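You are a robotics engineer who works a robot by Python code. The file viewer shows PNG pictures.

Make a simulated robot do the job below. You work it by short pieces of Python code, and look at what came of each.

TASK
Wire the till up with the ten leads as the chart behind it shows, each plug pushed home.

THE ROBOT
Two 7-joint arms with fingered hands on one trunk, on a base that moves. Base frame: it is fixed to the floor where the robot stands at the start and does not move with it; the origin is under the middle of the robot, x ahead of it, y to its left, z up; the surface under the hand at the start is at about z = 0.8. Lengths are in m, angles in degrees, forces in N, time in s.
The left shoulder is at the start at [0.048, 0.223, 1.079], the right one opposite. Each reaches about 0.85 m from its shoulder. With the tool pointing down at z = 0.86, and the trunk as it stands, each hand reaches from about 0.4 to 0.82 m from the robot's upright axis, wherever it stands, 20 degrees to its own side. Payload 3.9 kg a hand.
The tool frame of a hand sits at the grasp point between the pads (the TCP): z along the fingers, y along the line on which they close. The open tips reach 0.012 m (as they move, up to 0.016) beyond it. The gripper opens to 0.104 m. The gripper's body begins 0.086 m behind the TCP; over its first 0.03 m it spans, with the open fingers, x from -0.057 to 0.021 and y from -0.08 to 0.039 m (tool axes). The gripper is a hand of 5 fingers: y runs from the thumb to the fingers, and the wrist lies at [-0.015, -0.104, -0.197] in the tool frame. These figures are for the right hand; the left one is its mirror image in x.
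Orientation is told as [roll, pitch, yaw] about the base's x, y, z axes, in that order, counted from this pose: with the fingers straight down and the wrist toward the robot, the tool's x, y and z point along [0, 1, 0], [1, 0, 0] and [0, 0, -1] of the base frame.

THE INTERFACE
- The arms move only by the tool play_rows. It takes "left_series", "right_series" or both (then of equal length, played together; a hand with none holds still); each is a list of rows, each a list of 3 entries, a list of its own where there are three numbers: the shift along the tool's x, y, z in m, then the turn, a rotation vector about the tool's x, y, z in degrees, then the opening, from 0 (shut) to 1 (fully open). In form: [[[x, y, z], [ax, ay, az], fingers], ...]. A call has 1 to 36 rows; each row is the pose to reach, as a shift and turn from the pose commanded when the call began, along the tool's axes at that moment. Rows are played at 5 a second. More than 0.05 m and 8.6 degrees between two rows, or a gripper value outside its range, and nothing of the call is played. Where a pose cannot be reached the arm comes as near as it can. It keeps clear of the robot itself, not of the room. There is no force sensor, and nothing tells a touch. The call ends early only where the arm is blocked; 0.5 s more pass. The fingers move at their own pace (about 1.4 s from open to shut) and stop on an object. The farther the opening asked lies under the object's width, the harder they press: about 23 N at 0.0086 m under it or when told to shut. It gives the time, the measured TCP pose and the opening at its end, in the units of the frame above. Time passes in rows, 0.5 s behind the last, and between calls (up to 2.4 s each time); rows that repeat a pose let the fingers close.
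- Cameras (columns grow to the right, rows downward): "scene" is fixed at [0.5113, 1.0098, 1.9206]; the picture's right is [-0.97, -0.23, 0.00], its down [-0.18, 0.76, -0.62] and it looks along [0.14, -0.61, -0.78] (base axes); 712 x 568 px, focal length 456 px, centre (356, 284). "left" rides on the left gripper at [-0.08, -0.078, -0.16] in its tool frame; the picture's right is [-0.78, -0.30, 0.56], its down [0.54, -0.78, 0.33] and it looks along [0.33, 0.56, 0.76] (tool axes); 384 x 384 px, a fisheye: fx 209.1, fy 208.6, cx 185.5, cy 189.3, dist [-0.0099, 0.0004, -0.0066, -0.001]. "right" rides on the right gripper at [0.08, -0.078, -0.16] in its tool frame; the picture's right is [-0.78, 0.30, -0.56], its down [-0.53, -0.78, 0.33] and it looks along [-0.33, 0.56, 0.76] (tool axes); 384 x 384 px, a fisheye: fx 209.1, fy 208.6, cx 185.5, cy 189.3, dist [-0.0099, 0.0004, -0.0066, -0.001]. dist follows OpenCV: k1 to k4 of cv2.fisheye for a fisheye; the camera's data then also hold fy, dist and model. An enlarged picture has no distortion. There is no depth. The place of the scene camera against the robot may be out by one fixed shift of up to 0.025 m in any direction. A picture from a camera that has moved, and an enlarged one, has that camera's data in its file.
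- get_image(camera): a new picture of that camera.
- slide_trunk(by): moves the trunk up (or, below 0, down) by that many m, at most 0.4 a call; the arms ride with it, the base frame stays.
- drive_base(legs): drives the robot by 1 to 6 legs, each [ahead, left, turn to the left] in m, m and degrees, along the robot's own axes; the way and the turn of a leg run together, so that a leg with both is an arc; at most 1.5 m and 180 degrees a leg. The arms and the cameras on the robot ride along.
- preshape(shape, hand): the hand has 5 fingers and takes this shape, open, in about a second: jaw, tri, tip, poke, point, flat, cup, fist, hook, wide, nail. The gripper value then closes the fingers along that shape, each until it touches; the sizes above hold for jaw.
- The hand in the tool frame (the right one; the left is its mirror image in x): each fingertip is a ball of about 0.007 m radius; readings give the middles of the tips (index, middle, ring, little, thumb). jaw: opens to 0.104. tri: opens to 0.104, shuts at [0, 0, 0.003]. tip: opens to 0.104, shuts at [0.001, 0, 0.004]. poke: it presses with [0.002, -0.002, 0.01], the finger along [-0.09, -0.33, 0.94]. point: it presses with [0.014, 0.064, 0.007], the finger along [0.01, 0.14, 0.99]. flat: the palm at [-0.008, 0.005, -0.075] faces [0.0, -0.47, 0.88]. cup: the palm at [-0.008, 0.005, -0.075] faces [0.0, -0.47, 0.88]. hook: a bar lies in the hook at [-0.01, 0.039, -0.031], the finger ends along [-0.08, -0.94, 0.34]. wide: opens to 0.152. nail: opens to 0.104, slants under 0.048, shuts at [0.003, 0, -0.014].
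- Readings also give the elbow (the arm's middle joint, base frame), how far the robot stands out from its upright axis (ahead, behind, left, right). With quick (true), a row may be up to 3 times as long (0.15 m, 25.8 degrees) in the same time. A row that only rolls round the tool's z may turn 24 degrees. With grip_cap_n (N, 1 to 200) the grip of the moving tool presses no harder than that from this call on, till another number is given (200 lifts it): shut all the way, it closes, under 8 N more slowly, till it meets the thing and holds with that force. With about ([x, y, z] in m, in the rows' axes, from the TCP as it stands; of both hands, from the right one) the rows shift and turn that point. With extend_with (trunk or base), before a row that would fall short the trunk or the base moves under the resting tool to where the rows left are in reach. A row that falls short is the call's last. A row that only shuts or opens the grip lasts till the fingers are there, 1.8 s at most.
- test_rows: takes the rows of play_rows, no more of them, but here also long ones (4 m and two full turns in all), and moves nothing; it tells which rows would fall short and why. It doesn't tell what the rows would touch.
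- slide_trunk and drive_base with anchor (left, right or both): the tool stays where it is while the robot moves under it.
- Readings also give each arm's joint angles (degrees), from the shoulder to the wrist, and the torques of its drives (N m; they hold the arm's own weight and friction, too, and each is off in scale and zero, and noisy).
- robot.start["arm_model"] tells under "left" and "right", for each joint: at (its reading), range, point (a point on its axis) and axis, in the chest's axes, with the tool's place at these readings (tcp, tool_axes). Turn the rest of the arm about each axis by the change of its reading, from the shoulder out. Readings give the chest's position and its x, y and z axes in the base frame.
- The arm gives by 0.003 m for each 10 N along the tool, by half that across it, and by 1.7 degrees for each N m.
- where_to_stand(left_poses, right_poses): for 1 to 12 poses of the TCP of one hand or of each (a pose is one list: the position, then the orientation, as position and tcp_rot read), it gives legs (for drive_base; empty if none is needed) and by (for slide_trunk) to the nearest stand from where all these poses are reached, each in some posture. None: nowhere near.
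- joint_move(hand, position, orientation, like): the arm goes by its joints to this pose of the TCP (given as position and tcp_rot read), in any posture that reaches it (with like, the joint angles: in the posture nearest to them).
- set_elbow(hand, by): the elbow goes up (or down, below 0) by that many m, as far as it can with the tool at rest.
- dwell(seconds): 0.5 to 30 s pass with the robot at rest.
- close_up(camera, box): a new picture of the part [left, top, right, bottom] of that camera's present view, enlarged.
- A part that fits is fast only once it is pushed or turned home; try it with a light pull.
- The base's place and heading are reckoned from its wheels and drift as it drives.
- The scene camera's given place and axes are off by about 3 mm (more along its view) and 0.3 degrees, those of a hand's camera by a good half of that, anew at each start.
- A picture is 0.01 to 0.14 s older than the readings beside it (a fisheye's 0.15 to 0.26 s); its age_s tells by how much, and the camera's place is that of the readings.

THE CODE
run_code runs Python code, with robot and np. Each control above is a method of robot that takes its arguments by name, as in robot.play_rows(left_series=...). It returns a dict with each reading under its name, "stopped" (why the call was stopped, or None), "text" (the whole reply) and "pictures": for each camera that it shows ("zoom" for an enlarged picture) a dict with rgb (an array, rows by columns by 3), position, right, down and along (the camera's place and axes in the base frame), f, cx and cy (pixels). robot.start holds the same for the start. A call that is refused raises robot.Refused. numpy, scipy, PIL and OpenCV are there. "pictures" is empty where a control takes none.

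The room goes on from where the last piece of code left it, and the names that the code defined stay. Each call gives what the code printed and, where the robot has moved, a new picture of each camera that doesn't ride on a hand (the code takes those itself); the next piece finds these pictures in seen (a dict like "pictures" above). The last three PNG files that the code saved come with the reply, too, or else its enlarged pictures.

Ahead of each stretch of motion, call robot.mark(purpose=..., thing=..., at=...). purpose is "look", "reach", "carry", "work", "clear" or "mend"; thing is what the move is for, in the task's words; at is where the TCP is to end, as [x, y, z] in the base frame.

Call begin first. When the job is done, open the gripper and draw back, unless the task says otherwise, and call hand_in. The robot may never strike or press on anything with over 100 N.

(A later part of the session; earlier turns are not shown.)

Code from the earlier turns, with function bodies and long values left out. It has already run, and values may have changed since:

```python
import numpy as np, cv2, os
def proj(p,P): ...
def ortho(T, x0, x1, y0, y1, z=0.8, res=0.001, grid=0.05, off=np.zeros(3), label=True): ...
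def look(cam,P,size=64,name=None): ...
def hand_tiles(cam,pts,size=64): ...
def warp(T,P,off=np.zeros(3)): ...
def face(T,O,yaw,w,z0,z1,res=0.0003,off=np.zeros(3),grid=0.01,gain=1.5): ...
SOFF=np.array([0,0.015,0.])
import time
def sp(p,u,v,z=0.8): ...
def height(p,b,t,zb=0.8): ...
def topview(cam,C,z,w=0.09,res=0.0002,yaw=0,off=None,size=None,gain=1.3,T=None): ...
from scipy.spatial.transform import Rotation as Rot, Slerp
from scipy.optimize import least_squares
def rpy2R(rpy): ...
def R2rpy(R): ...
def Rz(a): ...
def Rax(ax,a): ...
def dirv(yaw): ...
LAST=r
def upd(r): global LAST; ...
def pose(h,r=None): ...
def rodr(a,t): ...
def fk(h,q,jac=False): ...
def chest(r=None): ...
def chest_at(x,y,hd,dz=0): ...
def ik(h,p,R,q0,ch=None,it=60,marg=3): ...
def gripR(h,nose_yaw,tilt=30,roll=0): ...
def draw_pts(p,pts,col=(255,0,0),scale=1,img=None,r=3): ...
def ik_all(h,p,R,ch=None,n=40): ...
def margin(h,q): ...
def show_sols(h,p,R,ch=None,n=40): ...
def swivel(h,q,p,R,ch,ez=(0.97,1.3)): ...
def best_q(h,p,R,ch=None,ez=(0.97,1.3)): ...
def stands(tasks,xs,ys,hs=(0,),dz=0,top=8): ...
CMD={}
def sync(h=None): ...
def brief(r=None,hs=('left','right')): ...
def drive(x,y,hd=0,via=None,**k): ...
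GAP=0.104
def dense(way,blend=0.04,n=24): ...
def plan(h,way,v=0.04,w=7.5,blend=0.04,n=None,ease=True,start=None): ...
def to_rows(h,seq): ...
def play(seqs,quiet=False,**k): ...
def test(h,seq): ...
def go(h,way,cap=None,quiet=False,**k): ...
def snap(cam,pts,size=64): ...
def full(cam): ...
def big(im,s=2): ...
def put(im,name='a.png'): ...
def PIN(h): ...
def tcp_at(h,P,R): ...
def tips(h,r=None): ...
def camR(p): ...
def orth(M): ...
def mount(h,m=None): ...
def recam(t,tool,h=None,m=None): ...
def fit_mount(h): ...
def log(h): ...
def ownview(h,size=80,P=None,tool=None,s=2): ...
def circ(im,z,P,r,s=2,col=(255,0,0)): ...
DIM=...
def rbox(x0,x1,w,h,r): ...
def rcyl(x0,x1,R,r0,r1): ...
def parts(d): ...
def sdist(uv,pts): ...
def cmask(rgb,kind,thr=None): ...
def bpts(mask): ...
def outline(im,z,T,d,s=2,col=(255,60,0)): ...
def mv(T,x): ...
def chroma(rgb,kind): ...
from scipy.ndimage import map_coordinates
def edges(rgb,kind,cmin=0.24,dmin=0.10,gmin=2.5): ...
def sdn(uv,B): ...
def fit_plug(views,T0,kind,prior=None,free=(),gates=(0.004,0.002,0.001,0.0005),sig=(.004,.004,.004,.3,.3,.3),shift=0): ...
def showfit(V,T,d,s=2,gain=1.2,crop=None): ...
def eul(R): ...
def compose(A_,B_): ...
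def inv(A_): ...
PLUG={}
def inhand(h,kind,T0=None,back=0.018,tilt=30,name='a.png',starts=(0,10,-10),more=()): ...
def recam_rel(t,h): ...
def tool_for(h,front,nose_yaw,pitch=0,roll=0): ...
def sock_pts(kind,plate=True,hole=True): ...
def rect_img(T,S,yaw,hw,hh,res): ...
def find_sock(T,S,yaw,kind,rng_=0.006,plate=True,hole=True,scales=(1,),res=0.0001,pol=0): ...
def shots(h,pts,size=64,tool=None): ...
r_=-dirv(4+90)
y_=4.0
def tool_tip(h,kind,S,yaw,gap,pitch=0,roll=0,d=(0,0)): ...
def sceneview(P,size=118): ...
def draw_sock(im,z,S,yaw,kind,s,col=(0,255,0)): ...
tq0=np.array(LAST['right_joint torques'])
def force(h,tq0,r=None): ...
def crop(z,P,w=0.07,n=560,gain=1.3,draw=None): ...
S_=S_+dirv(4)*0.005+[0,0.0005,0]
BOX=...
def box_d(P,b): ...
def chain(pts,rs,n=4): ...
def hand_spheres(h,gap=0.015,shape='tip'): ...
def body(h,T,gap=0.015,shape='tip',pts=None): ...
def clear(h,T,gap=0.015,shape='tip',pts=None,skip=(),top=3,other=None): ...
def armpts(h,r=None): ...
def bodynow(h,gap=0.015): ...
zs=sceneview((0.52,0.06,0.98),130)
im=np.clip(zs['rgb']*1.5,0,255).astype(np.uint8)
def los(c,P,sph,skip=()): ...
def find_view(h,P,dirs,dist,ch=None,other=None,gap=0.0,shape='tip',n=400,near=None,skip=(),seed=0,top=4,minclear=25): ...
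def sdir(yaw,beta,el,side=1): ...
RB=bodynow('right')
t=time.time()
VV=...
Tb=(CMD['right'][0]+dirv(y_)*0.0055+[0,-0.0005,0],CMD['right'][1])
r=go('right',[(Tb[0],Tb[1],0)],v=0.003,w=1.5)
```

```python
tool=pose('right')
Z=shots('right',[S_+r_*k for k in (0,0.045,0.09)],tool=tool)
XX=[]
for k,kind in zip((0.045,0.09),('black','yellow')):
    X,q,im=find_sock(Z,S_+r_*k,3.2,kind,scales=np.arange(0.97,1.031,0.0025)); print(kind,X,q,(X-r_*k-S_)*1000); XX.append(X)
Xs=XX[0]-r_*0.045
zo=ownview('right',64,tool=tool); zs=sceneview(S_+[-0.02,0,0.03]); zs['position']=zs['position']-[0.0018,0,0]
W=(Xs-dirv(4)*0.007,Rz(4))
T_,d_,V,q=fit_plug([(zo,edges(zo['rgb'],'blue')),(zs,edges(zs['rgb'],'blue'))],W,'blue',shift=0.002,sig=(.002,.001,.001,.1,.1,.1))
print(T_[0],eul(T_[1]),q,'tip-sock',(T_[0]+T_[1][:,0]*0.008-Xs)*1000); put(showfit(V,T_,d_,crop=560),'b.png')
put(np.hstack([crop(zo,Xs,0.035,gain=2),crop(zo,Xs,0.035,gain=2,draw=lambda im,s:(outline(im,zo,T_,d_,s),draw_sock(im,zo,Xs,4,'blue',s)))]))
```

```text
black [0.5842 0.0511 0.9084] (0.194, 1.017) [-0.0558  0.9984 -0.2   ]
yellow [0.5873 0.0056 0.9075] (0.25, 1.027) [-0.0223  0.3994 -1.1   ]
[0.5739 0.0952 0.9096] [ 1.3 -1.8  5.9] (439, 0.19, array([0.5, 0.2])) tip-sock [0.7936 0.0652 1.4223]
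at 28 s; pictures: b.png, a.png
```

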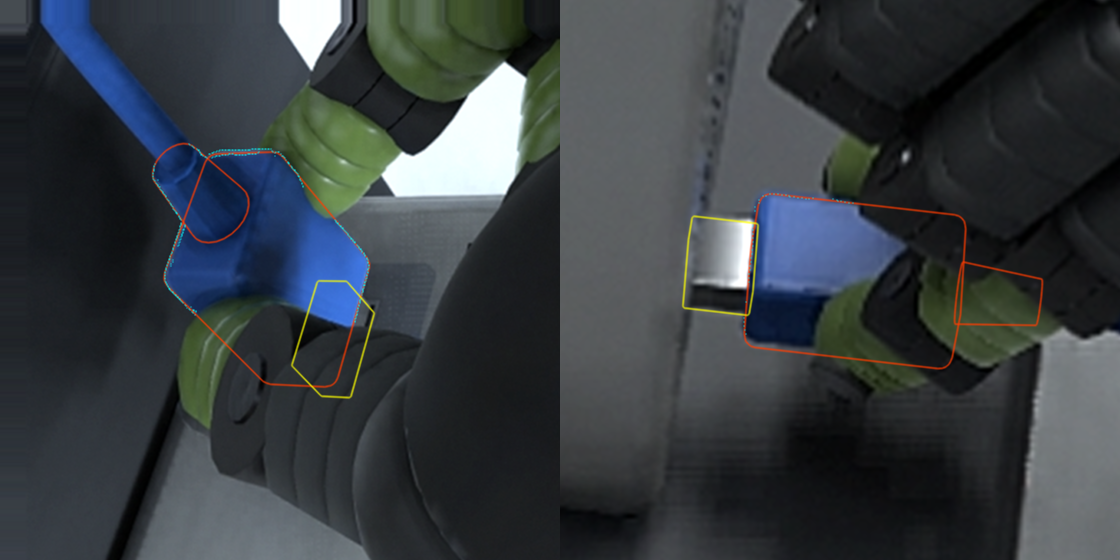

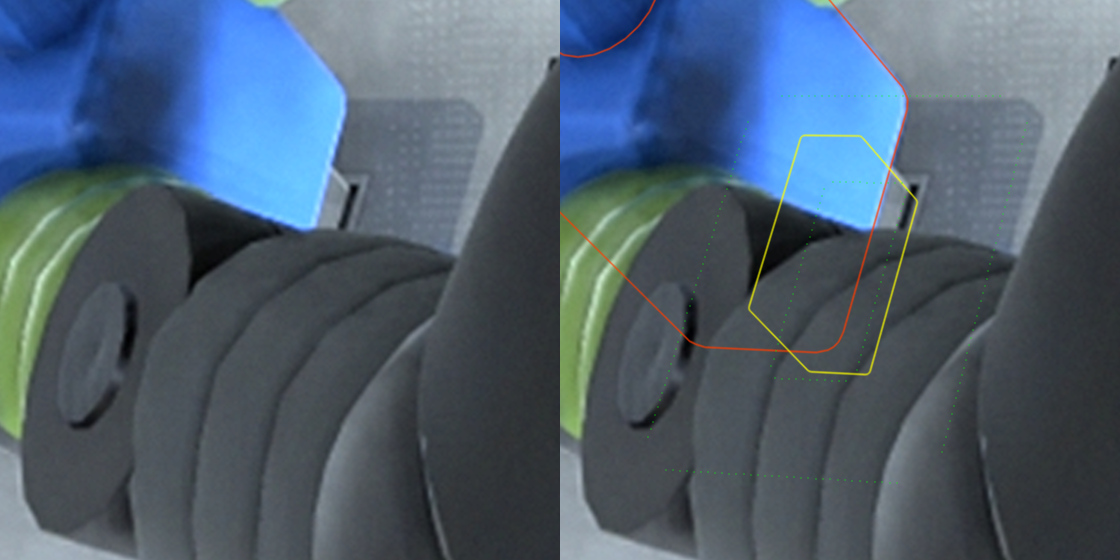

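```python
Rl=rpy2R([0,0,-55]); Pl=np.array([0.705,0.075,1.014])
print(clear('left',(Pl,Rl),0.04,'jaw',other=bodynow('right'),top=5))
stands([('left',Pl,Rl),('right',CMD['right'][0],CMD['right'][1])],(0.06,0.12),(0.2,0.28),(0,-15))
```

```text
[(-1.0, 'printer', 'index'), (32.6, 'paper', 'thumb'), (105.8, 'other little', 'thumb'), (117.0, 'cash', 'index'), (149.1, 'psu', 'ring')]
40 [  0.06   0.2  -15.  ] [40 40]
33 [  0.12   0.28 -15.  ] [34. 33.]
31 [  0.12   0.2  -15.  ] [40. 31.]
27 [  0.06   0.28 -15.  ] [27. 40.]
18 [0.12 0.2  0.  ] [25. 18.]
13 [0.06 0.2  0.  ] [13. 31.]
9 [0.12 0.28 0.  ] [ 9. 20.]
-99 [0.06 0.28 0.  ] [-99]
at 28 s; pictures: none, as the robot has not moved
```

```python
def baseT(r=None):
    b=(r or LAST)['robot x, y, heading']; return (np.array([b[0],b[1],0.]),Rz(b[2]))
def drive(x,y,hd=0,via=None,anchor=None):
    legs=[]; bx,by,bh=LAST['robot x, y, heading']; before={h:pose(h) for h in ('left','right')}
    for (X,Y,H) in (via or [])+[(x,y,hd)]:
        d=np.array([X-bx,Y-by,0]); t=np.radians(H-bh)
        d=Rz(-(bh+(H-bh)/2))@d
        if abs(t)>1e-3: d*=(t/2)/np.sin(t/2)
        legs.append([float(d[0]),float(d[1]),float(H-bh)]); bx,by,bh=X,Y,H
    r=upd(robot.drive_base(legs=legs,**({'anchor':anchor} if anchor else {})))
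    for h in ('left','right'):
        if anchor not in (h,'both'): sync(h)
    print('base',r['robot x, y, heading'],r['stopped']); return r
robot.mark(purpose='reach',thing='receipt printer, to steady it',at=list(Pl))
r=drive(0.09,0.25,-15,anchor='right'); brief(); print(np.array(r['right_fingertips'])[[0,4]])
def sim(h,seq,gap=0.015,shape='tip',other=None,skip=(),q0=None,ch=None):
    q=np.array(LAST[h+'_joint angles'] if q0 is None else q0,float); worst=(1e9,); mm=99; em=0
    for i,(p,R,o) in enumerate(seq):
        q,e,pts=ik(h,p,R,q,ch); c=clear(h,(p,R),gap if gap is not None else o*GAP,shape,pts,skip=skip,top=1,other=other)[0]; em=max(em,e); mm=min(mm,margin(h,q))
        if c[0]<worst[0]: worst=c+(i,)
    print(h,'rows',len(seq),'clear',worst,'margin',round(mm),'ikerr',round(em,4),'q',np.round(q))
seq=plan('left',[(Pl+[0,0,0.07],Rl,0.04/GAP,0.05),(Pl+[0,0,0.012],Rl,0.04/GAP)])
sim('left',seq,None,'jaw',bodynow('right')); print(test('left',seq))
zo=ownview('right',64,tool=pose('right')); zs=sceneview(S_+[-0.02,0,0.03])
put(np.hstack([crop(zo,S_+[-0.01,0,0],0.06,gain=2),crop(zs,S_+[-0.01,0,0])]),'b.png')
```

```text
base [0.0915, 0.2473, -15.6] None
left [0.568  0.6398 1.1381] [-0.1, 0.0, -15.4] gap 0.1036 q [ 48 107  -5  99 106 -86   7] elb [0.23 0.76 1.17] err mm [0. 0. 0.] deg 0.0
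right [0.5566 0.0868 0.9147] [-28.6, -3.7, 95.9] gap 0.0088 q [ 119   38 -117  105  134  -30  -80] elb [ 0.27 -0.23  1.17] err mm [-0.3 -5.9 -0.1] deg 0.3
[[ 0.0011  0.0126  0.0053]
 [ 0.0022 -0.0143  0.0034]]
left rows 18 clear (11.0, 'printer', 'index', 17) margin 3 ikerr 0.1047 q [-63. 144.  82.  91.  93. -49.  20.]
left hand would fall short: row 13, 14, 15, 16, 17, 18 (row 13: joint 2 at its end (1 is at the shoulder); short by 0.021 m and 2.0 degrees; another posture of the arm reaches the last pose; with extend_with the robot looks for a place from which the rows are in reach)
left fingertips at the last pose, as now bent (base frame): [[0.733, 0.024, 1.023], [0.747, 0.033, 1.022], [0.762, 0.042, 1.026], [0.772, 0.053, 1.045], [0.67, 0.123, 1.024]]
at 33 s; pictures: scene, b.png
```

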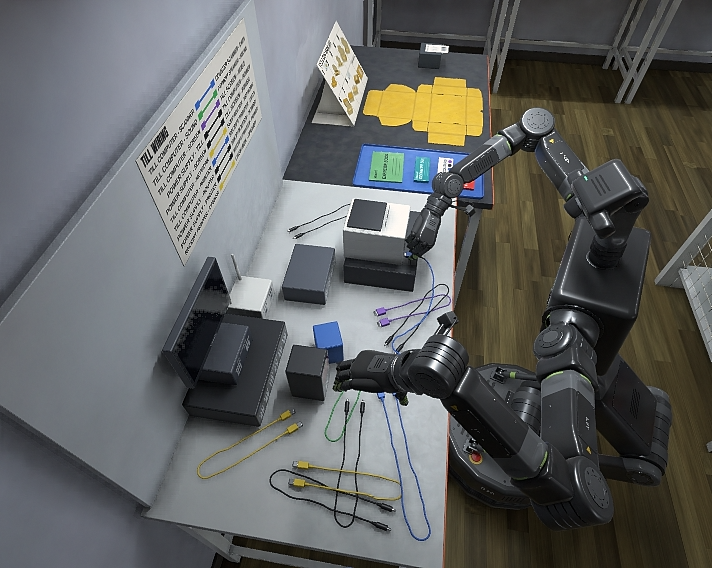

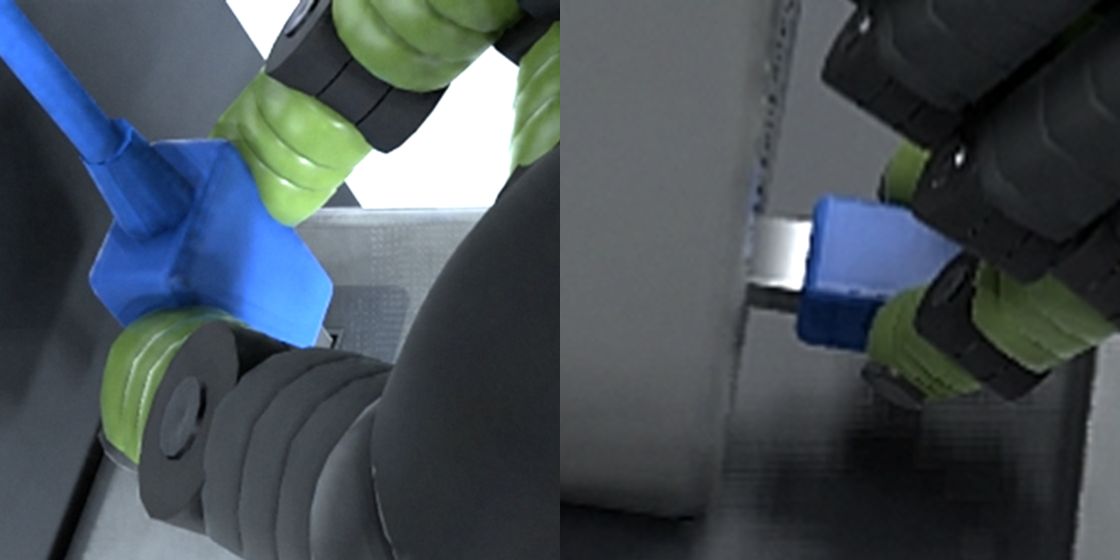

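```python
SOFF0=np.array([0,0.015,0.]); DRIFT=np.zeros(3)
def redrift(d):
    global SOFF,DRIFT
    d=np.array([d[0],d[1],0.]); SOFF=SOFF+d; DRIFT=DRIFT+d
    for k,b in BOX.items(): BOX[k]=((b[0][0]+d[0],b[0][1]+d[1]),)+b[1:]
    print('drift now',DRIFT)
redrift([0.0002,-0.0065]); S_=S_+[0.002,-0.0065,0]
P,R=pose('right'); CMD['right']=(P+dirv(4)*0.0035+[0,0,-0.0005],CMD['right'][1])
Pl=np.array([0.705,0.068,1.014])
def jmove(h,p,R,like=None,ez=(0.97,1.3)):
    if like is None: like=best_q(h,p,R,ez=ez)[1]
    r=upd(robot.joint_move(hand=h,position=[float(x) for x in p],orientation=[float(x) for x in R2rpy(R)],like=[float(v) for v in like]))
    CMD[h]=(np.array(p,float),R); brief(r,[h]); return r
jmove('left',Pl+[0,0,0.09],Rl)
tql=np.array(LAST['left_joint torques'])
seq=plan('left',[(Pl+[0,0,0.012],Rl,0.04/GAP)]); sim('left',seq,None,'jaw',bodynow('right'))
play({'left':seq}); tql=np.array(LAST['left_joint torques'])
robot.mark(purpose='work',thing='hold the receipt printer',at=list(Pl))
go('left',[(Pl+[0,0,-0.008],Rl,0.04/GAP)],v=0.006); print(force('left',tql),np.array(LAST['left_fingertips']))
zs=sceneview((0.64,0.07,1.0),150); put(zs['rgb'])
```

```text
drift now [ 0.0002 -0.0065  0.    ]
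left [0.7059 0.0687 1.1051] [0.0, 0.0, -55.1] gap 0.1037 q [118   9 -84  51  97 -73   5] elb [0.5 0.4 1.2] err mm [0.9 0.7 1.1] deg 0.1
left rows 6 clear (11.0, 'printer', 'index', 5) margin 33 ikerr 0.0001 q [111.  14. -87.  62.  93. -65.  10.]
left [0.7059 0.0677 1.0265] [0.0, 0.0, -55.1] gap 0.0425 q [112  14 -87  62  93 -65  11] elb [0.52 0.42 1.16] err mm [ 0.9 -0.3  0.5] deg 0.1
left [0.7054 0.0693 1.0248] [-0.2, -0.3, -54.8] gap 0.0409 q [111  14 -87  62  92 -65  11] elb [0.51 0.42 1.15] err mm [ 0.4  1.3 18.8] deg 0.4
[ -1.8  -2.4 -28.3] [[-0.0064  0.0272  0.0046]
 [ 0.0102  0.0271  0.004 ]
 [ 0.027   0.0281  0.0001]
 [ 0.042   0.0302 -0.0119]
 [ 0.0001 -0.0269  0.0035]]
at 41 s; pictures: scene, a.png
```

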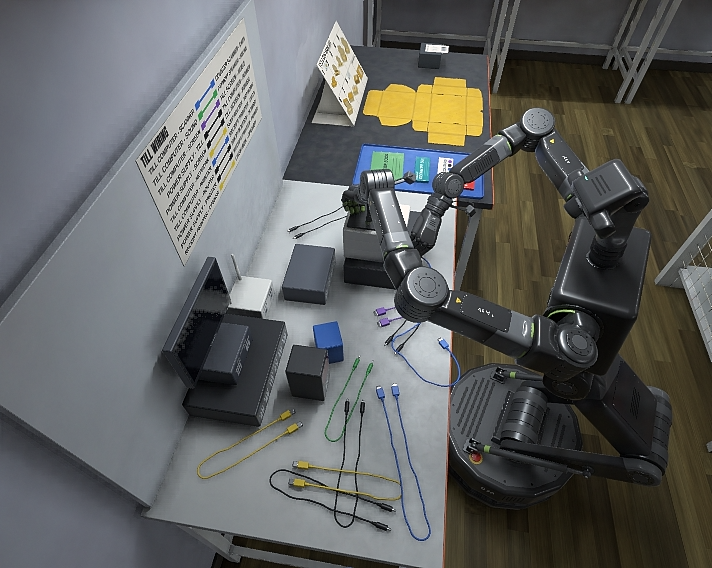

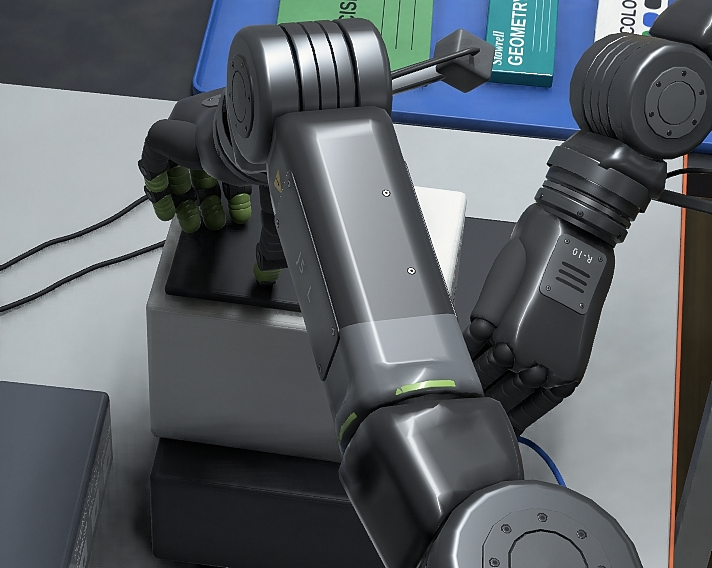

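```python
BOX['printer']=BOX['printer'][:5]+(1.014,); BOX['paper']=BOX['paper'][:5]+(1.03,)
robot.mark(purpose='work',thing='blue lead plug into receipt printer DATA',at=[0.564,0.088,0.914])
tq1=np.array(LAST['right_joint torques'])
def about(T,P,Q): return (P+Q@(T[0]-P),Q@T[1])
def pinch(h,T=None): T=T or CMD[h]; return T[0]+T[1]@PIN(h)
Tb=about(CMD['right'],pinch('right'),Rz(2)@Rax(dirv(94),-2)); Tb=(Tb[0]+dirv(4)*0.009,Tb[1])
r=go('right',[(Tb[0],Tb[1],0)],v=0.003,w=1.5)
print('push',force('right',tq1),np.array(r['right_fingertips'])[[0,4]],r['left_position'])
zo=ownview('right',64,tool=pose('right')); put(crop(zo,S_+[-0.01,0,0],0.06,gain=2),'b.png')
```

```text
right [0.5585 0.0863 0.9157] [-30.1, -3.9, 98.0] gap 0.0086 q [ 117   39 -115  104  134  -31  -84] elb [ 0.27 -0.23  1.16] err mm [-10.5  -1.3   1.5] deg 0.8
push [ 9.8  1.7 -1. ] [[ 0.0005  0.0137  0.005 ]
 [ 0.0043 -0.0116  0.0022]] [0.7037, 0.0681, 1.0249]
at 42 s; pictures: scene, b.png
```

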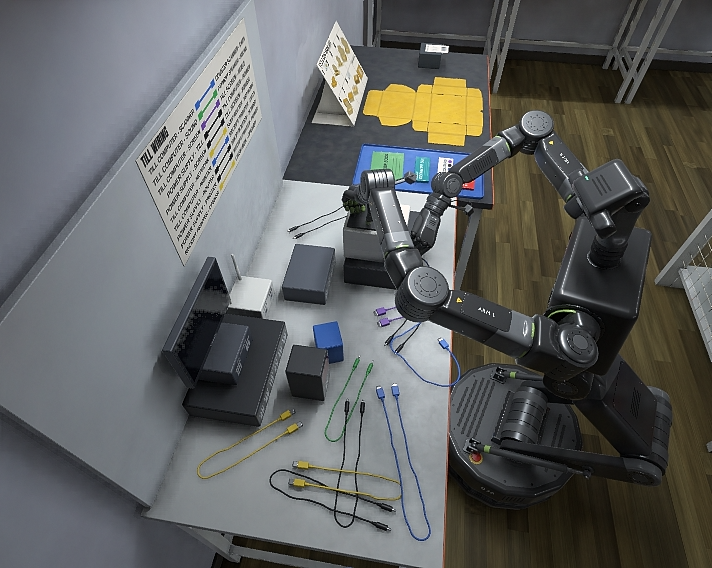

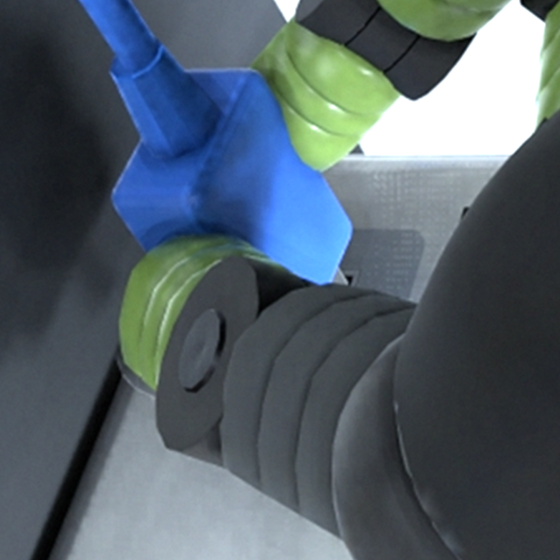

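```python
Rn=rpy2R([-28.6,-3.9,95.5]); Pn=np.array([0.5556,0.0868,0.9153])
Tp=about((Pn,Rn),pinch('right',(Pn,Rn)),Rz(-5)); 
r=go('right',[(Pn,Rn,0,0.001),(Tp[0]-dirv(4)*0.008,Tp[1],0)],v=0.004,w=2)
print('push',force('right',tq1),np.array(r['right_fingertips'])[[0,4]],r['left_position'])
zo=ownview('right',64,tool=pose('right')); put(crop(zo,S_+[-0.01,0,0],0.06,gain=2),'b.png')
```

```text
right [0.5437 0.0876 0.9159] [-28.5, -4.1, 90.2] gap 0.0092 q [ 124   38 -124  110  130  -22  -70] elb [ 0.26 -0.23  1.2 ] err mm [-3.9  1.3  0.6] deg 0.4
push [ 1.8  3.4 -3.5] [[ 0.0007  0.0124  0.005 ]
 [-0.001  -0.0152  0.0023]] [0.7039, 0.068, 1.0246]
at 45 s; pictures: scene, b.png
```

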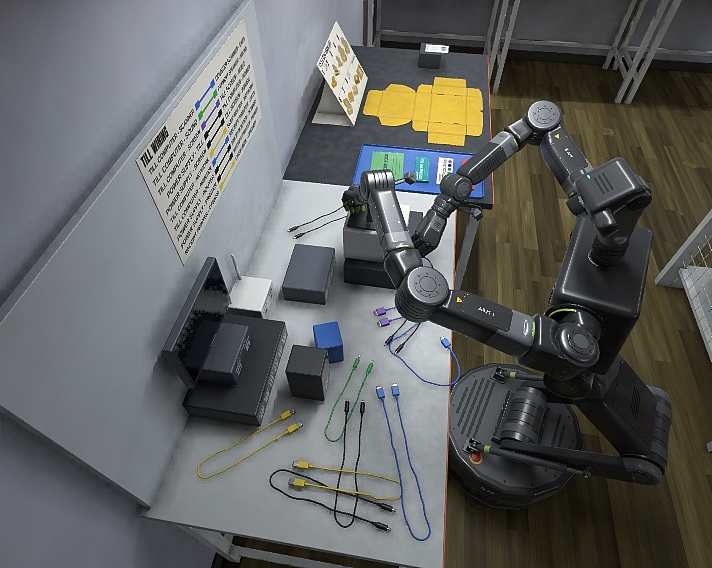

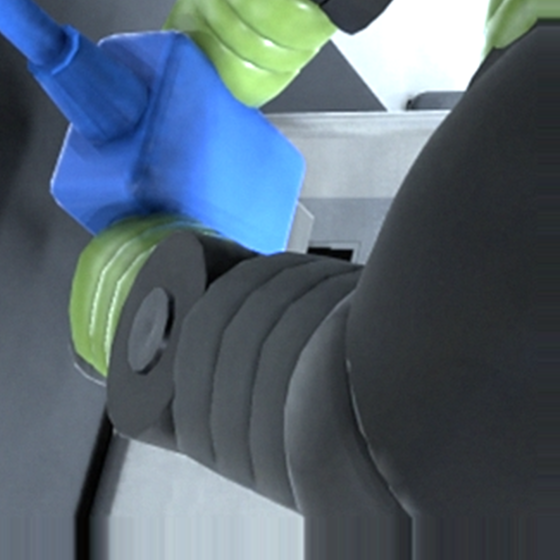

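```python
P,R=pose('right'); CMD['right']=(P.copy(),CMD['right'][1]); tq1=np.array(LAST['right_joint torques'])
T=inhand('right','blue',T0=PLUG['right'],starts=(0,),name='c.png')
Z=shots('right',[S_+r_*k for k in (0,0.045,0.09)])
XX=[];ims=[]
for k,kind in zip((0,0.045,0.09),('blue','black','yellow')):
    X,q,im=find_sock(Z,S_+r_*k,3.2,kind,scales=np.arange(0.97,1.031,0.0025) if k else (1,)); print(kind,X,q,(X-r_*k-S_)*1000); XX.append(X); ims.append(im)
put(np.hstack(ims),'b.png')
zo=ownview('right',64,P=S_-[0.01,0,0]); W=compose(CMD['right'],PLUG['right'])
put(np.hstack([crop(zo,S_-[0.007,0,0],0.035,gain=1.5),crop(zo,S_-[0.007,0,0],0.035,gain=1.5,draw=lambda im,s:(outline(im,zo,W,DIM['blue'],s),draw_sock(im,zo,XX[0],4,'blue',s)))]))
```

```text
pinch in plug frame mm [-15.4  -0.1   2.9] plug in base [0.5612 0.0869 0.911 ] rpy [ 0.  -4.5  1.4] (387, 0.21, array([], dtype=float64))
blue [0.5834 0.0835 0.9041] (0.085, 1.0) [ 0.2791 -4.9922 -4.5   ]
black [0.5861 0.046  0.9077] (0.193, 1.005) [-0.134   2.3963 -0.9   ]
yellow [0.5893 0.0006 0.9072] (0.239, 1.025) [-0.1061  1.897  -1.4   ]
at 45 s; pictures: c.png, b.png, a.png
```

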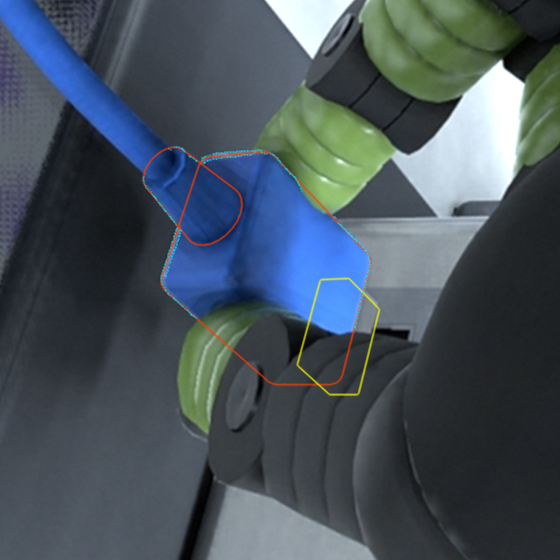

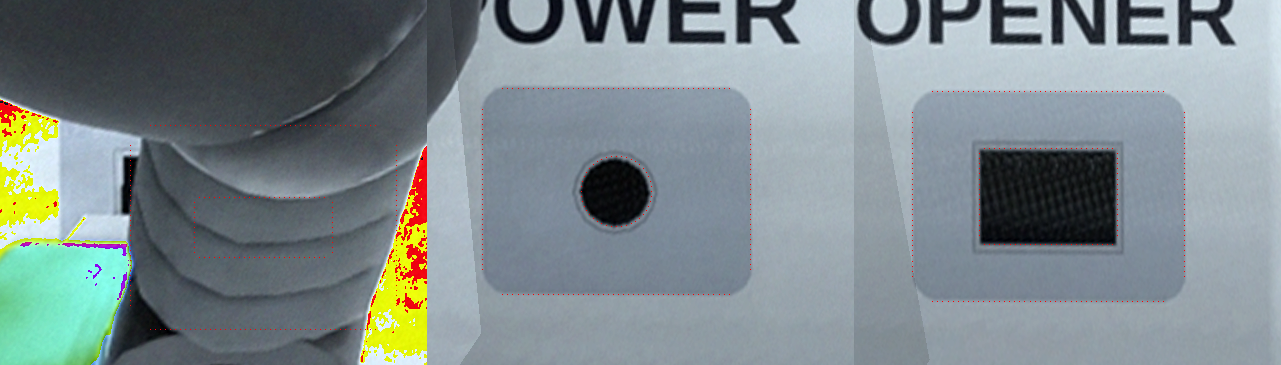

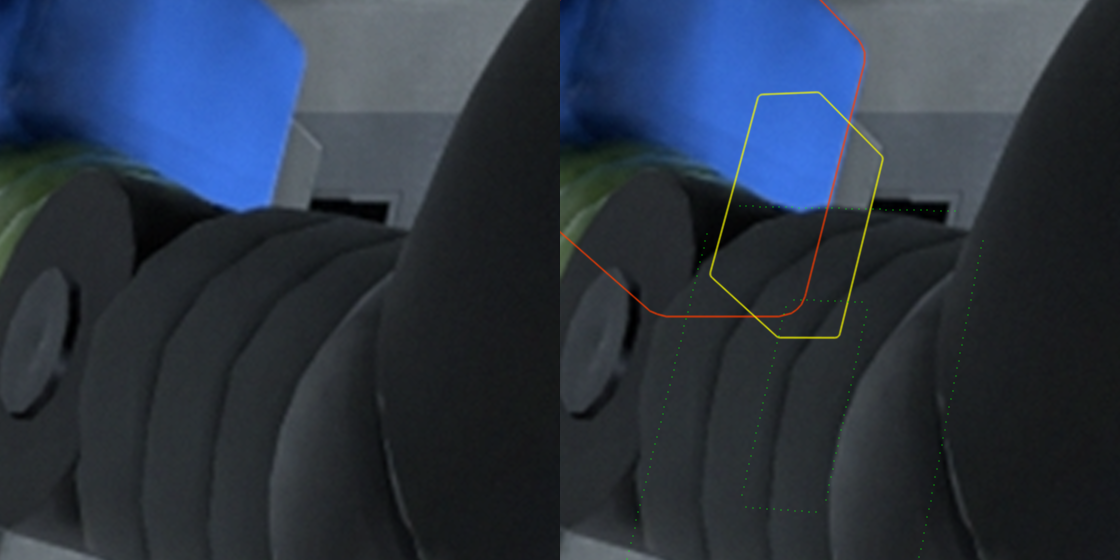

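```python
def gedges(rgb,gmin=0.012):
    g=cv2.GaussianBlur(np.log(np.ascontiguousarray(rgb).astype(np.float32).mean(2)+12),(0,0),1.0)
    return cv2.Sobel(g,cv2.CV_32F,1,0)/8,cv2.Sobel(g,cv2.CV_32F,0,1)/8
def fit_face(Z,S,yaw,socks,sig=(.003,.003,.001,1.5),occl=None,pol=0,scale=1.0,rounds=(0.003,0.0015,0.0007,0.0004),verbose=True,zoff=None):
    """S: the socket's middle; socks: list of (offset to the right, kind). fits x,y,z,yaw"""
    pts=[];nrm=[];kk=[]
    for o,kind in socks:
        P,N,K=sock_pts(kind); pts.append(P*scale+[o,0]); nrm.append(N); kk.append(K)
    pts=np.concatenate(pts); nrm=np.concatenate(nrm); kk=np.concatenate(kk); G=[gedges(z['rgb']) for z in Z]
    def X3(x,P): return S+x[:3]-P[:,:1]*dirv(yaw+x[3]+90)+P[:,1:]*np.array([0,0,1.])
    x=np.zeros(4)
    for it,rg in enumerate(rounds):
        obs=[]; X=X3(x,pts); tang=np.stack([-nrm[:,1],nrm[:,0]],1)
        for z,(gx,gy) in zip(Z,G):
            uv=proj(z,X); t=proj(z,X3(x,pts+tang*1e-4))-uv; t/=np.linalg.norm(t,axis=1)[:,None]; n=np.stack([-t[:,1],t[:,0]],1)
            n*=np.sign(((proj(z,X3(x,pts+nrm*1e-4))-uv)*n).sum(1))[:,None]; H,W=gx.shape
            k=np.linalg.norm(S-z['position'])/z['f']; ok=(uv[:,0]>6)&(uv[:,0]<W-6)&(uv[:,1]>6)&(uv[:,1]<H-6)
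            if occl is not None:
                d=X-z['position']; L=np.linalg.norm(d,axis=1); d/=L[:,None]; c=occl[:,:3]-z['position']; al=d@c.T
                ok&=~(((c**2).sum(1)-al**2<(occl[:,3]+0.001)**2)&(al>0.02)&(al<L[:,None])).any(1)
            s=np.arange(-max(rg/k,1.5),max(rg/k,1.5)+.01,0.25); U=uv[:,None,:]+s[None,:,None]*n[:,None,:]
            a=map_coordinates(gx,[U[...,1],U[...,0]],order=1); b=map_coordinates(gy,[U[...,1],U[...,0]],order=1)
            d=a*n[:,:1]+b*n[:,1:]; o=np.abs(a*n[:,1:]-b*n[:,:1]); d=np.where(kk[:,None]==1,d,np.abs(d) if pol==0 else -pol*d)-o
            j=d.argmax(1); ok&=(d.max(1)>0.012)&(j>0)&(j<len(s)-1)
            obs.append((z,ok,U[np.arange(len(j)),j],n,k))
        def f(x):
            X=X3(x,pts); e=np.concatenate([((proj(z,X[ok])-u[ok])*n[ok]).sum(1)*k for z,ok,u,n,k in obs]); c=rg/3
            return np.r_[np.sign(e)*c*np.sqrt(np.log1p((e/c)**2))/0.0004,x/np.array(sig)]
        sol=least_squares(f,x,x_scale=[.001,.001,.001,1]); x=sol.x
    if verbose: print('face',(S+x[:3]).round(4),'yaw %.1f'%(yaw+x[3]),'moved mm',(x[:3]*1000).round(1),'n',len(sol.fun)-4,'rms %.2f'%(sol.fun[:-4].std()*0.4))
    return S+x[:3],yaw+x[3]
def plug_spheres(T,kind):
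    d=DIM[kind]; o=[]
    for x in np.arange(-d['L']+0.003,0,0.004):
        for y in ([0] if d['round'] else [-(d['w']-d['h']),d['w']-d['h']]): o.append(np.r_[T[0]+T[1]@[x,y,0],d['h']*1.25])
    for x in np.arange(0.001,d['Ln'],0.003):
        for y in ([0] if d['round'] else [-(d['wn']-d['hn']),0,d['wn']-d['hn']]): o.append(np.r_[T[0]+T[1]@[x,y,0],d['hn']*1.3])
    return np.array(o)
def occl_for(h,kind,tool=None):
    tool=tool or CMD[h]; S,N=body(h,tool,2*DIM[kind]['w']-0.003); return np.r_[S[(N!='cam')&(N!='wrist')],plug_spheres(compose(tool,PLUG[h]),kind)]
def show_face(Z,S,yaw,socks,res=0.0002):
    o=[s[0] for s in socks]; c=S-dirv(yaw+90)*(max(o)+min(o))/2; hw=(max(o)-min(o))/2+0.02
    im=rect_img(Z,c,yaw,hw,0.022,res); im=np.clip(im*float(min(3,140/max(im.mean(),1))),0,255).astype(np.uint8); cy,cx=(np.array(im.shape[:2])-1)//2
    for off,kind in socks:
        for p,q in sock_pts(kind)[0]: cv2.circle(im,(cx+int(round((p+off-(max(o)+min(o))/2)/res)),cy-int(round(q/res))),0,(255,0,0),1)
    return im
socks=[(0,'blue'),(0.045,'black'),(0.09,'yellow')]
for sc in (1.0,1.01):
    Sf,yf=fit_face(Z,np.array([0.5805,0.0895,0.9085]),3.0,socks,occl=occl_for('right','blue'),pol=-1,scale=sc,sig=(.003,.003,.002,1.5))
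put(show_face(Z,Sf,yf,socks,0.00012))
```

```text
face [0.5822 0.0904 0.9089] yaw 2.5 moved mm [1.7 0.9 0.4] n 574 rms 0.10
face [0.5827 0.0904 0.9086] yaw 2.6 moved mm [2.2 0.9 0.1] n 566 rms 0.09
at 45 s; pictures: a.png
```

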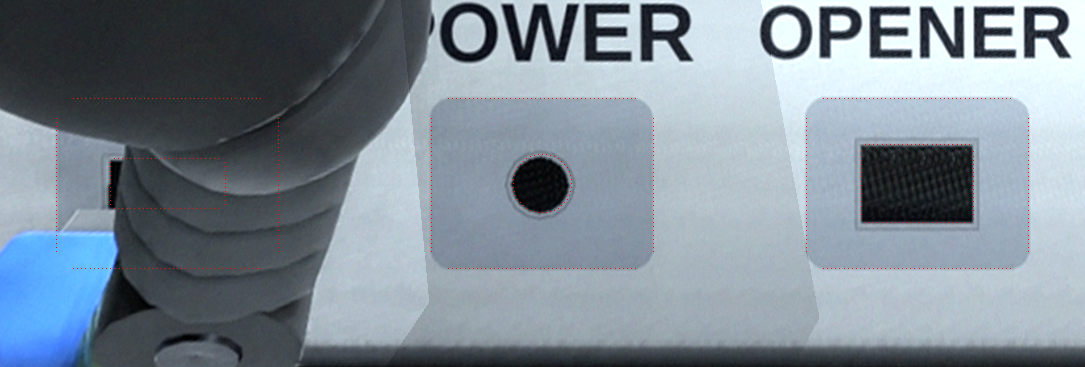

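```python
S_=np.array([0.5825,0.0903,0.9087]); y_=2.6
Ta=tool_tip('right','blue',S_,y_,0.004,-9); Tb=tool_tip('right','blue',S_,y_,-0.0035,-9,d=(0,-0.0003))
print(clear('right',Tb))
r=go('right',[(Ta[0],Ta[1],0,0.002),(Tb[0],Tb[1],0)],v=0.004,w=3)
print('push',force('right',tq1),np.array(r['right_fingertips'])[[0,4]],r['left_position'])
def status(h,kind,S,yaw,socks,name='a.png',pol=0,T0=None,sig=(.003,.003,.001,1.0),extra=None):
    tool=pose(h); r_=-dirv(yaw+90); Z=shots(h,[S+r_*o for o,k in socks],tool=tool)
    zo=ownview(h,64,tool=tool); mid=tips(h)[[0,4]].mean(0); W=T0 or compose(tool,PLUG[h])
    def prior(T):
        m=T[1].T@(mid-T[0]); return np.array([m[1]/0.0005,(T[1][:,2]@tool[1][:,1])/(0.001 if DIM[kind]['round'] else 0.08)])
    T,d,V,q=fit_plug([(zo,edges(zo['rgb'],kind))],W,kind,prior=prior,sig=(.003,.002,.002,.1,.15,.15))
    PLUG[h]=compose(inv(tool),T)
    Sf,yf=fit_face(Z,S,yaw,socks,occl=occl_for(h,kind,tool),pol=pol,sig=sig,verbose=True)
    tip=T[0]+T[1][:,0]*d['Ln']; e=Rz(yf).T@(tip-Sf)
    print('plug rpy',eul(T[1]),'pinch',(T[1].T@(mid-T[0])*1000).round(1),q[:2],'tip in socket frame mm (in,left,up)',(e*1000).round(1))
    c=T[0]-0.008*T[1][:,0]
    put(np.hstack([crop(zo,c,0.06,gain=1.6),crop(zo,c,0.06,gain=1.6,draw=lambda im,s:(outline(im,zo,T,d,s),draw_sock(im,zo,Sf,yf,kind,s)))]),name)
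    return T,Sf,yf,e
```

```text
[(0.9, 'printer', 'little'), (14.7, 'cash', 'thumb'), (66.4, 'paper', 'little')]
right [0.5563 0.0901 0.9124] [-32.7, -4.3, 91.7] gap 0.0102 q [ 121   38 -122  109  127  -19  -73] elb [ 0.26 -0.23  1.19] err mm [-3.9 -0.3  1.2] deg 0.6
push [ 5.  -1.1  0.3] [[ 0.0013  0.0124  0.0056]
 [ 0.0029 -0.0132  0.0019]] [0.7036, 0.0681, 1.0246]
at 47 s; pictures: scene
```

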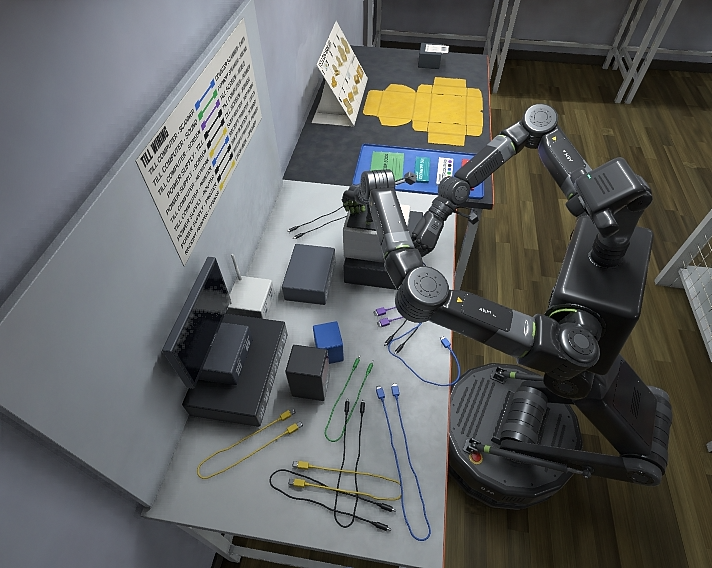

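```python
T,Sf,yf,e=status('right','blue',S_,y_,socks,pol=-1)
```

```text
face [0.5787 0.0894 0.91  ] yaw 1.9 moved mm [-3.8 -0.9  1.3] n 581 rms 0.10
plug rpy [  1.8 -11.1  -3.2] pinch [-14.7  -0.1   2.2] (406, 0.15) tip in socket frame mm (in,left,up) [ 0.5 -0.5  0.3]
at 47 s; pictures: a.png
```

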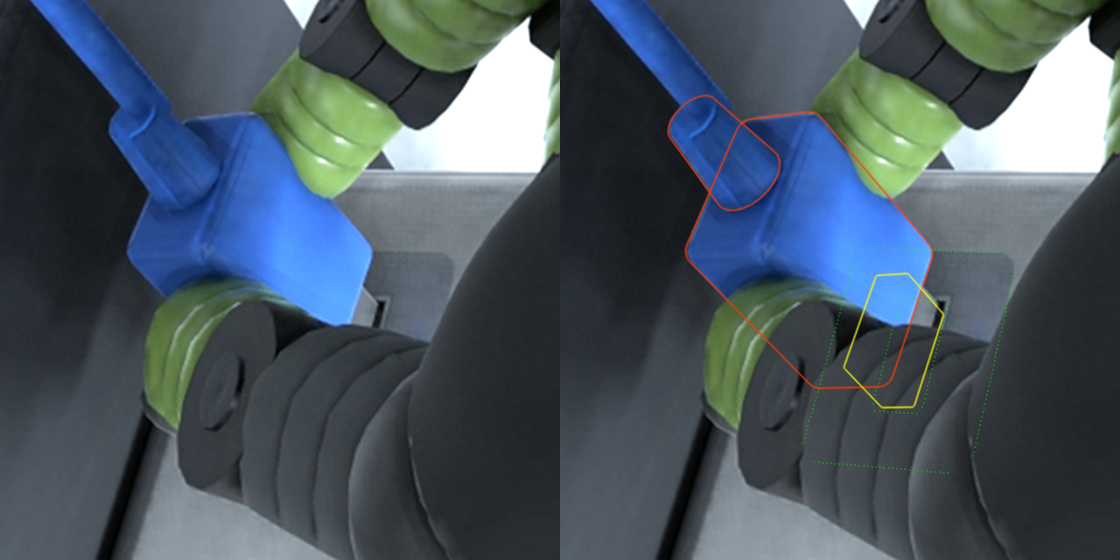

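```python
T1=about(CMD['right'],pinch('right'),Rz(5)@Rax(dirv(94),-4)); T1=(T1[0]+[0,0,0.006]-dirv(92.5)*0.0015+dirv(2.5)*0.001,T1[1])
r=go('right',[(T1[0],T1[1],0)],v=0.002,w=2)
print('push',force('right',tq1),np.array(r['right_fingertips'])[[0,4]],r['left_position'])
```

```text
right [0.5582 0.0877 0.916 ] [-36.5, -4.1, 97.1] gap 0.0086 q [ 116   41 -116  109  128  -23  -82] elb [ 0.26 -0.24  1.16] err mm [-2.9 -1.1 -1.1] deg 0.6
push [ 4.7 -1.1  4.2] [[ 0.0013  0.0124  0.0056]
 [ 0.0045 -0.0131  0.0027]] [0.7035, 0.0682, 1.0246]
at 48 s; pictures: scene
```

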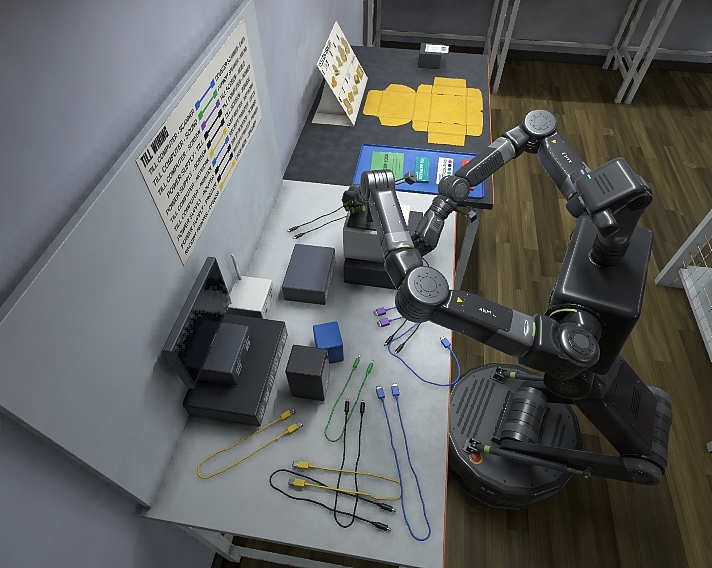

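```python
T,Sf,yf,e=status('right','blue',Sf,yf,socks,pol=-1,T0=(T[0]+[0,0,0.001],Rot.from_euler('xyz',[0,-4,1],degrees=True).as_matrix()))
```

```text
face [0.5802 0.0882 0.9098] yaw 2.4 moved mm [ 1.5 -1.2 -0.2] n 539 rms 0.10
plug rpy [ 2.2 -2.  -1.5] pinch [-14.5  -0.2   1.5] (356, 0.16) tip in socket frame mm (in,left,up) [ 0.7 -0.8  0.5]
at 48 s; pictures: a.png
```

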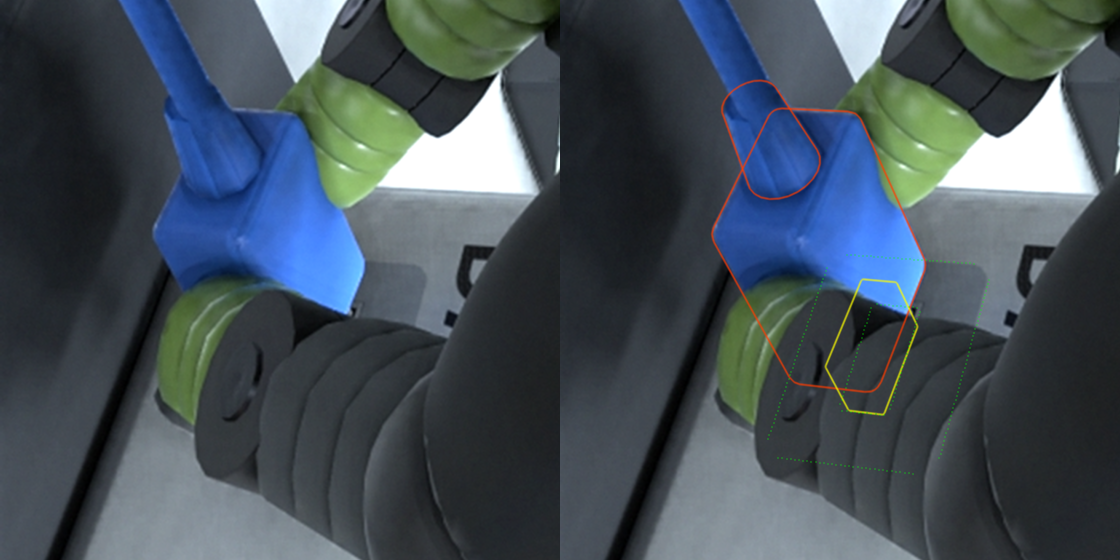

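```python
T1=about(CMD['right'],pinch('right'),Rz(4)@Rax(dirv(94),-1)); T1=(T1[0]+[0,0,-0.0005]-dirv(92.5)*0.0005+dirv(2.5)*0.011,T1[1])
r=go('right',[(T1[0],T1[1],0)],v=0.004,w=2)
print('push',force('right',tq1),np.array(r['right_fingertips'])[[0,4]],r['left_position'])
zo=ownview('right',64,tool=pose('right')); put(crop(zo,S_+[-0.015,0,0],0.06,gain=1.6),'b.png')
```

```text
right [0.564  0.0886 0.9168] [-37.5, -4.1, 101.6] gap 0.0093 q [ 111   42 -110  105  130  -29  -90] elb [ 0.26 -0.24  1.14] err mm [-8.1 -0.1  0.2] deg 0.7
push [14.2  1.6  1. ] [[ 0.0013  0.0124  0.0056]
 [ 0.0075 -0.0122  0.0024]] [0.703, 0.0698, 1.0252]
at 50 s; pictures: scene, b.png
```

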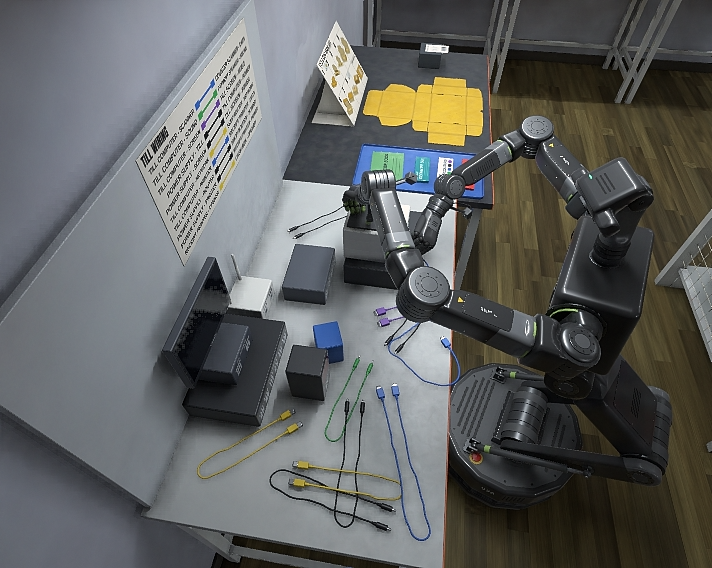

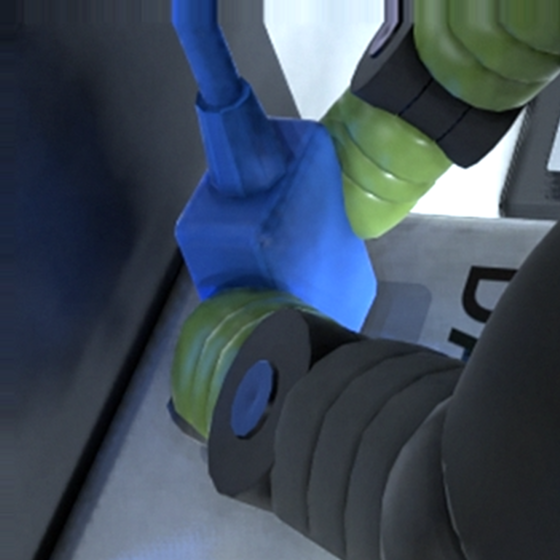

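```python
T,Sf,yf,e=status('right','blue',Sf,yf,socks,pol=-1,T0=(T[0]+[0.002,0,0.0],Rot.from_euler('xyz',[0,0,-2],degrees=True).as_matrix()))
```

```text
face [0.5816 0.0893 0.9099] yaw 1.8 moved mm [1.4 1.1 0.1] n 548 rms 0.08
plug rpy [ 2.2 -0.3 -2.1] pinch [-13.1  -0.1   0.4] (361, 0.15) tip in socket frame mm (in,left,up) [ 2.4 -1.2  0.9]
at 50 s; pictures: a.png
```

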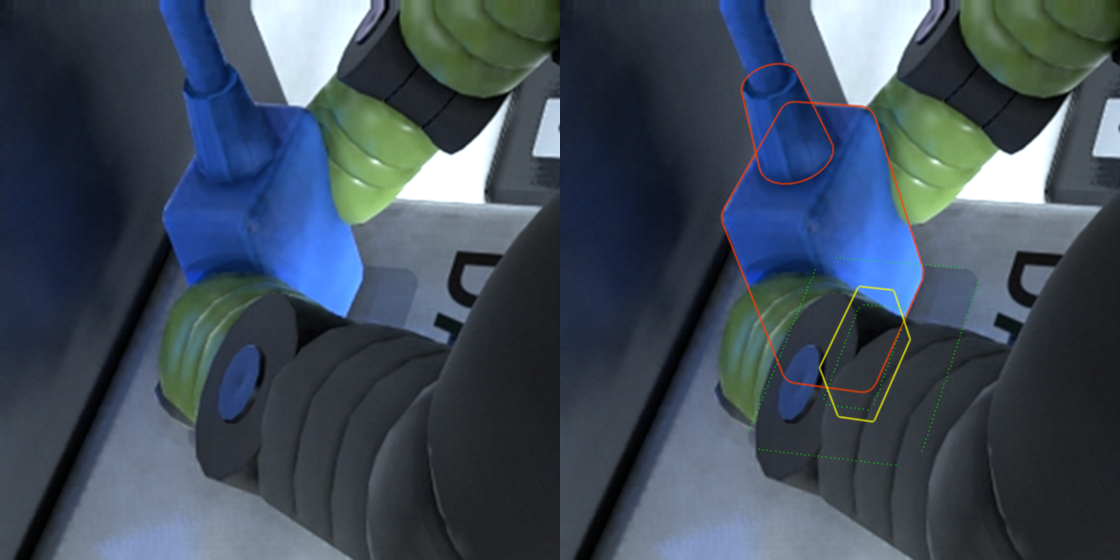

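```python
T1=about(CMD['right'],pinch('right'),Rz(3)@Rax(dirv(94),-1.5)); T1=(T1[0]-dirv(92.5)*0.001+dirv(2.5)*0.008,T1[1])
r=go('right',[(T1[0],T1[1],0)],v=0.004,w=2)
print('push',force('right',tq1),np.array(r['right_fingertips'])[[0,4]],r['left_position'])
```

```text
right [0.5681 0.0877 0.9182] [-38.7, -4.0, 104.8] gap 0.0101 q [ 109   41 -108  103  134  -32  -97] elb [ 0.27 -0.24  1.13] err mm [-12.   -0.2   1.7] deg 1.0
push [17.9  1.5  0.9] [[-0.0005  0.0137  0.0048]
 [ 0.0106 -0.0098  0.0014]] [0.7026, 0.0675, 1.0234]
at 51 s; pictures: scene
```

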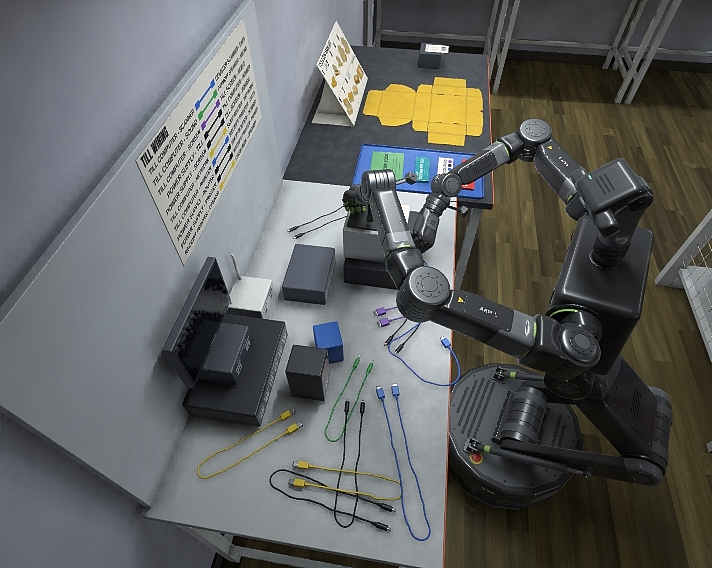

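```python
T,Sf,yf,e=status('right','blue',Sf,yf,socks,pol=-1,T0=(T[0]+[0.003,0,0.0],Rot.from_euler('xyz',[0,0,0],degrees=True).as_matrix()))
```

```text
face [0.5793 0.0888 0.9102] yaw 1.7 moved mm [-2.3 -0.5  0.4] n 584 rms 0.09
plug rpy [ 2.7 -0.5 -4.8] pinch [-9.4 -0.   2.5] (379, 0.15) tip in socket frame mm (in,left,up) [ 3.6 -0.8  0.2]
at 51 s; pictures: a.png
```

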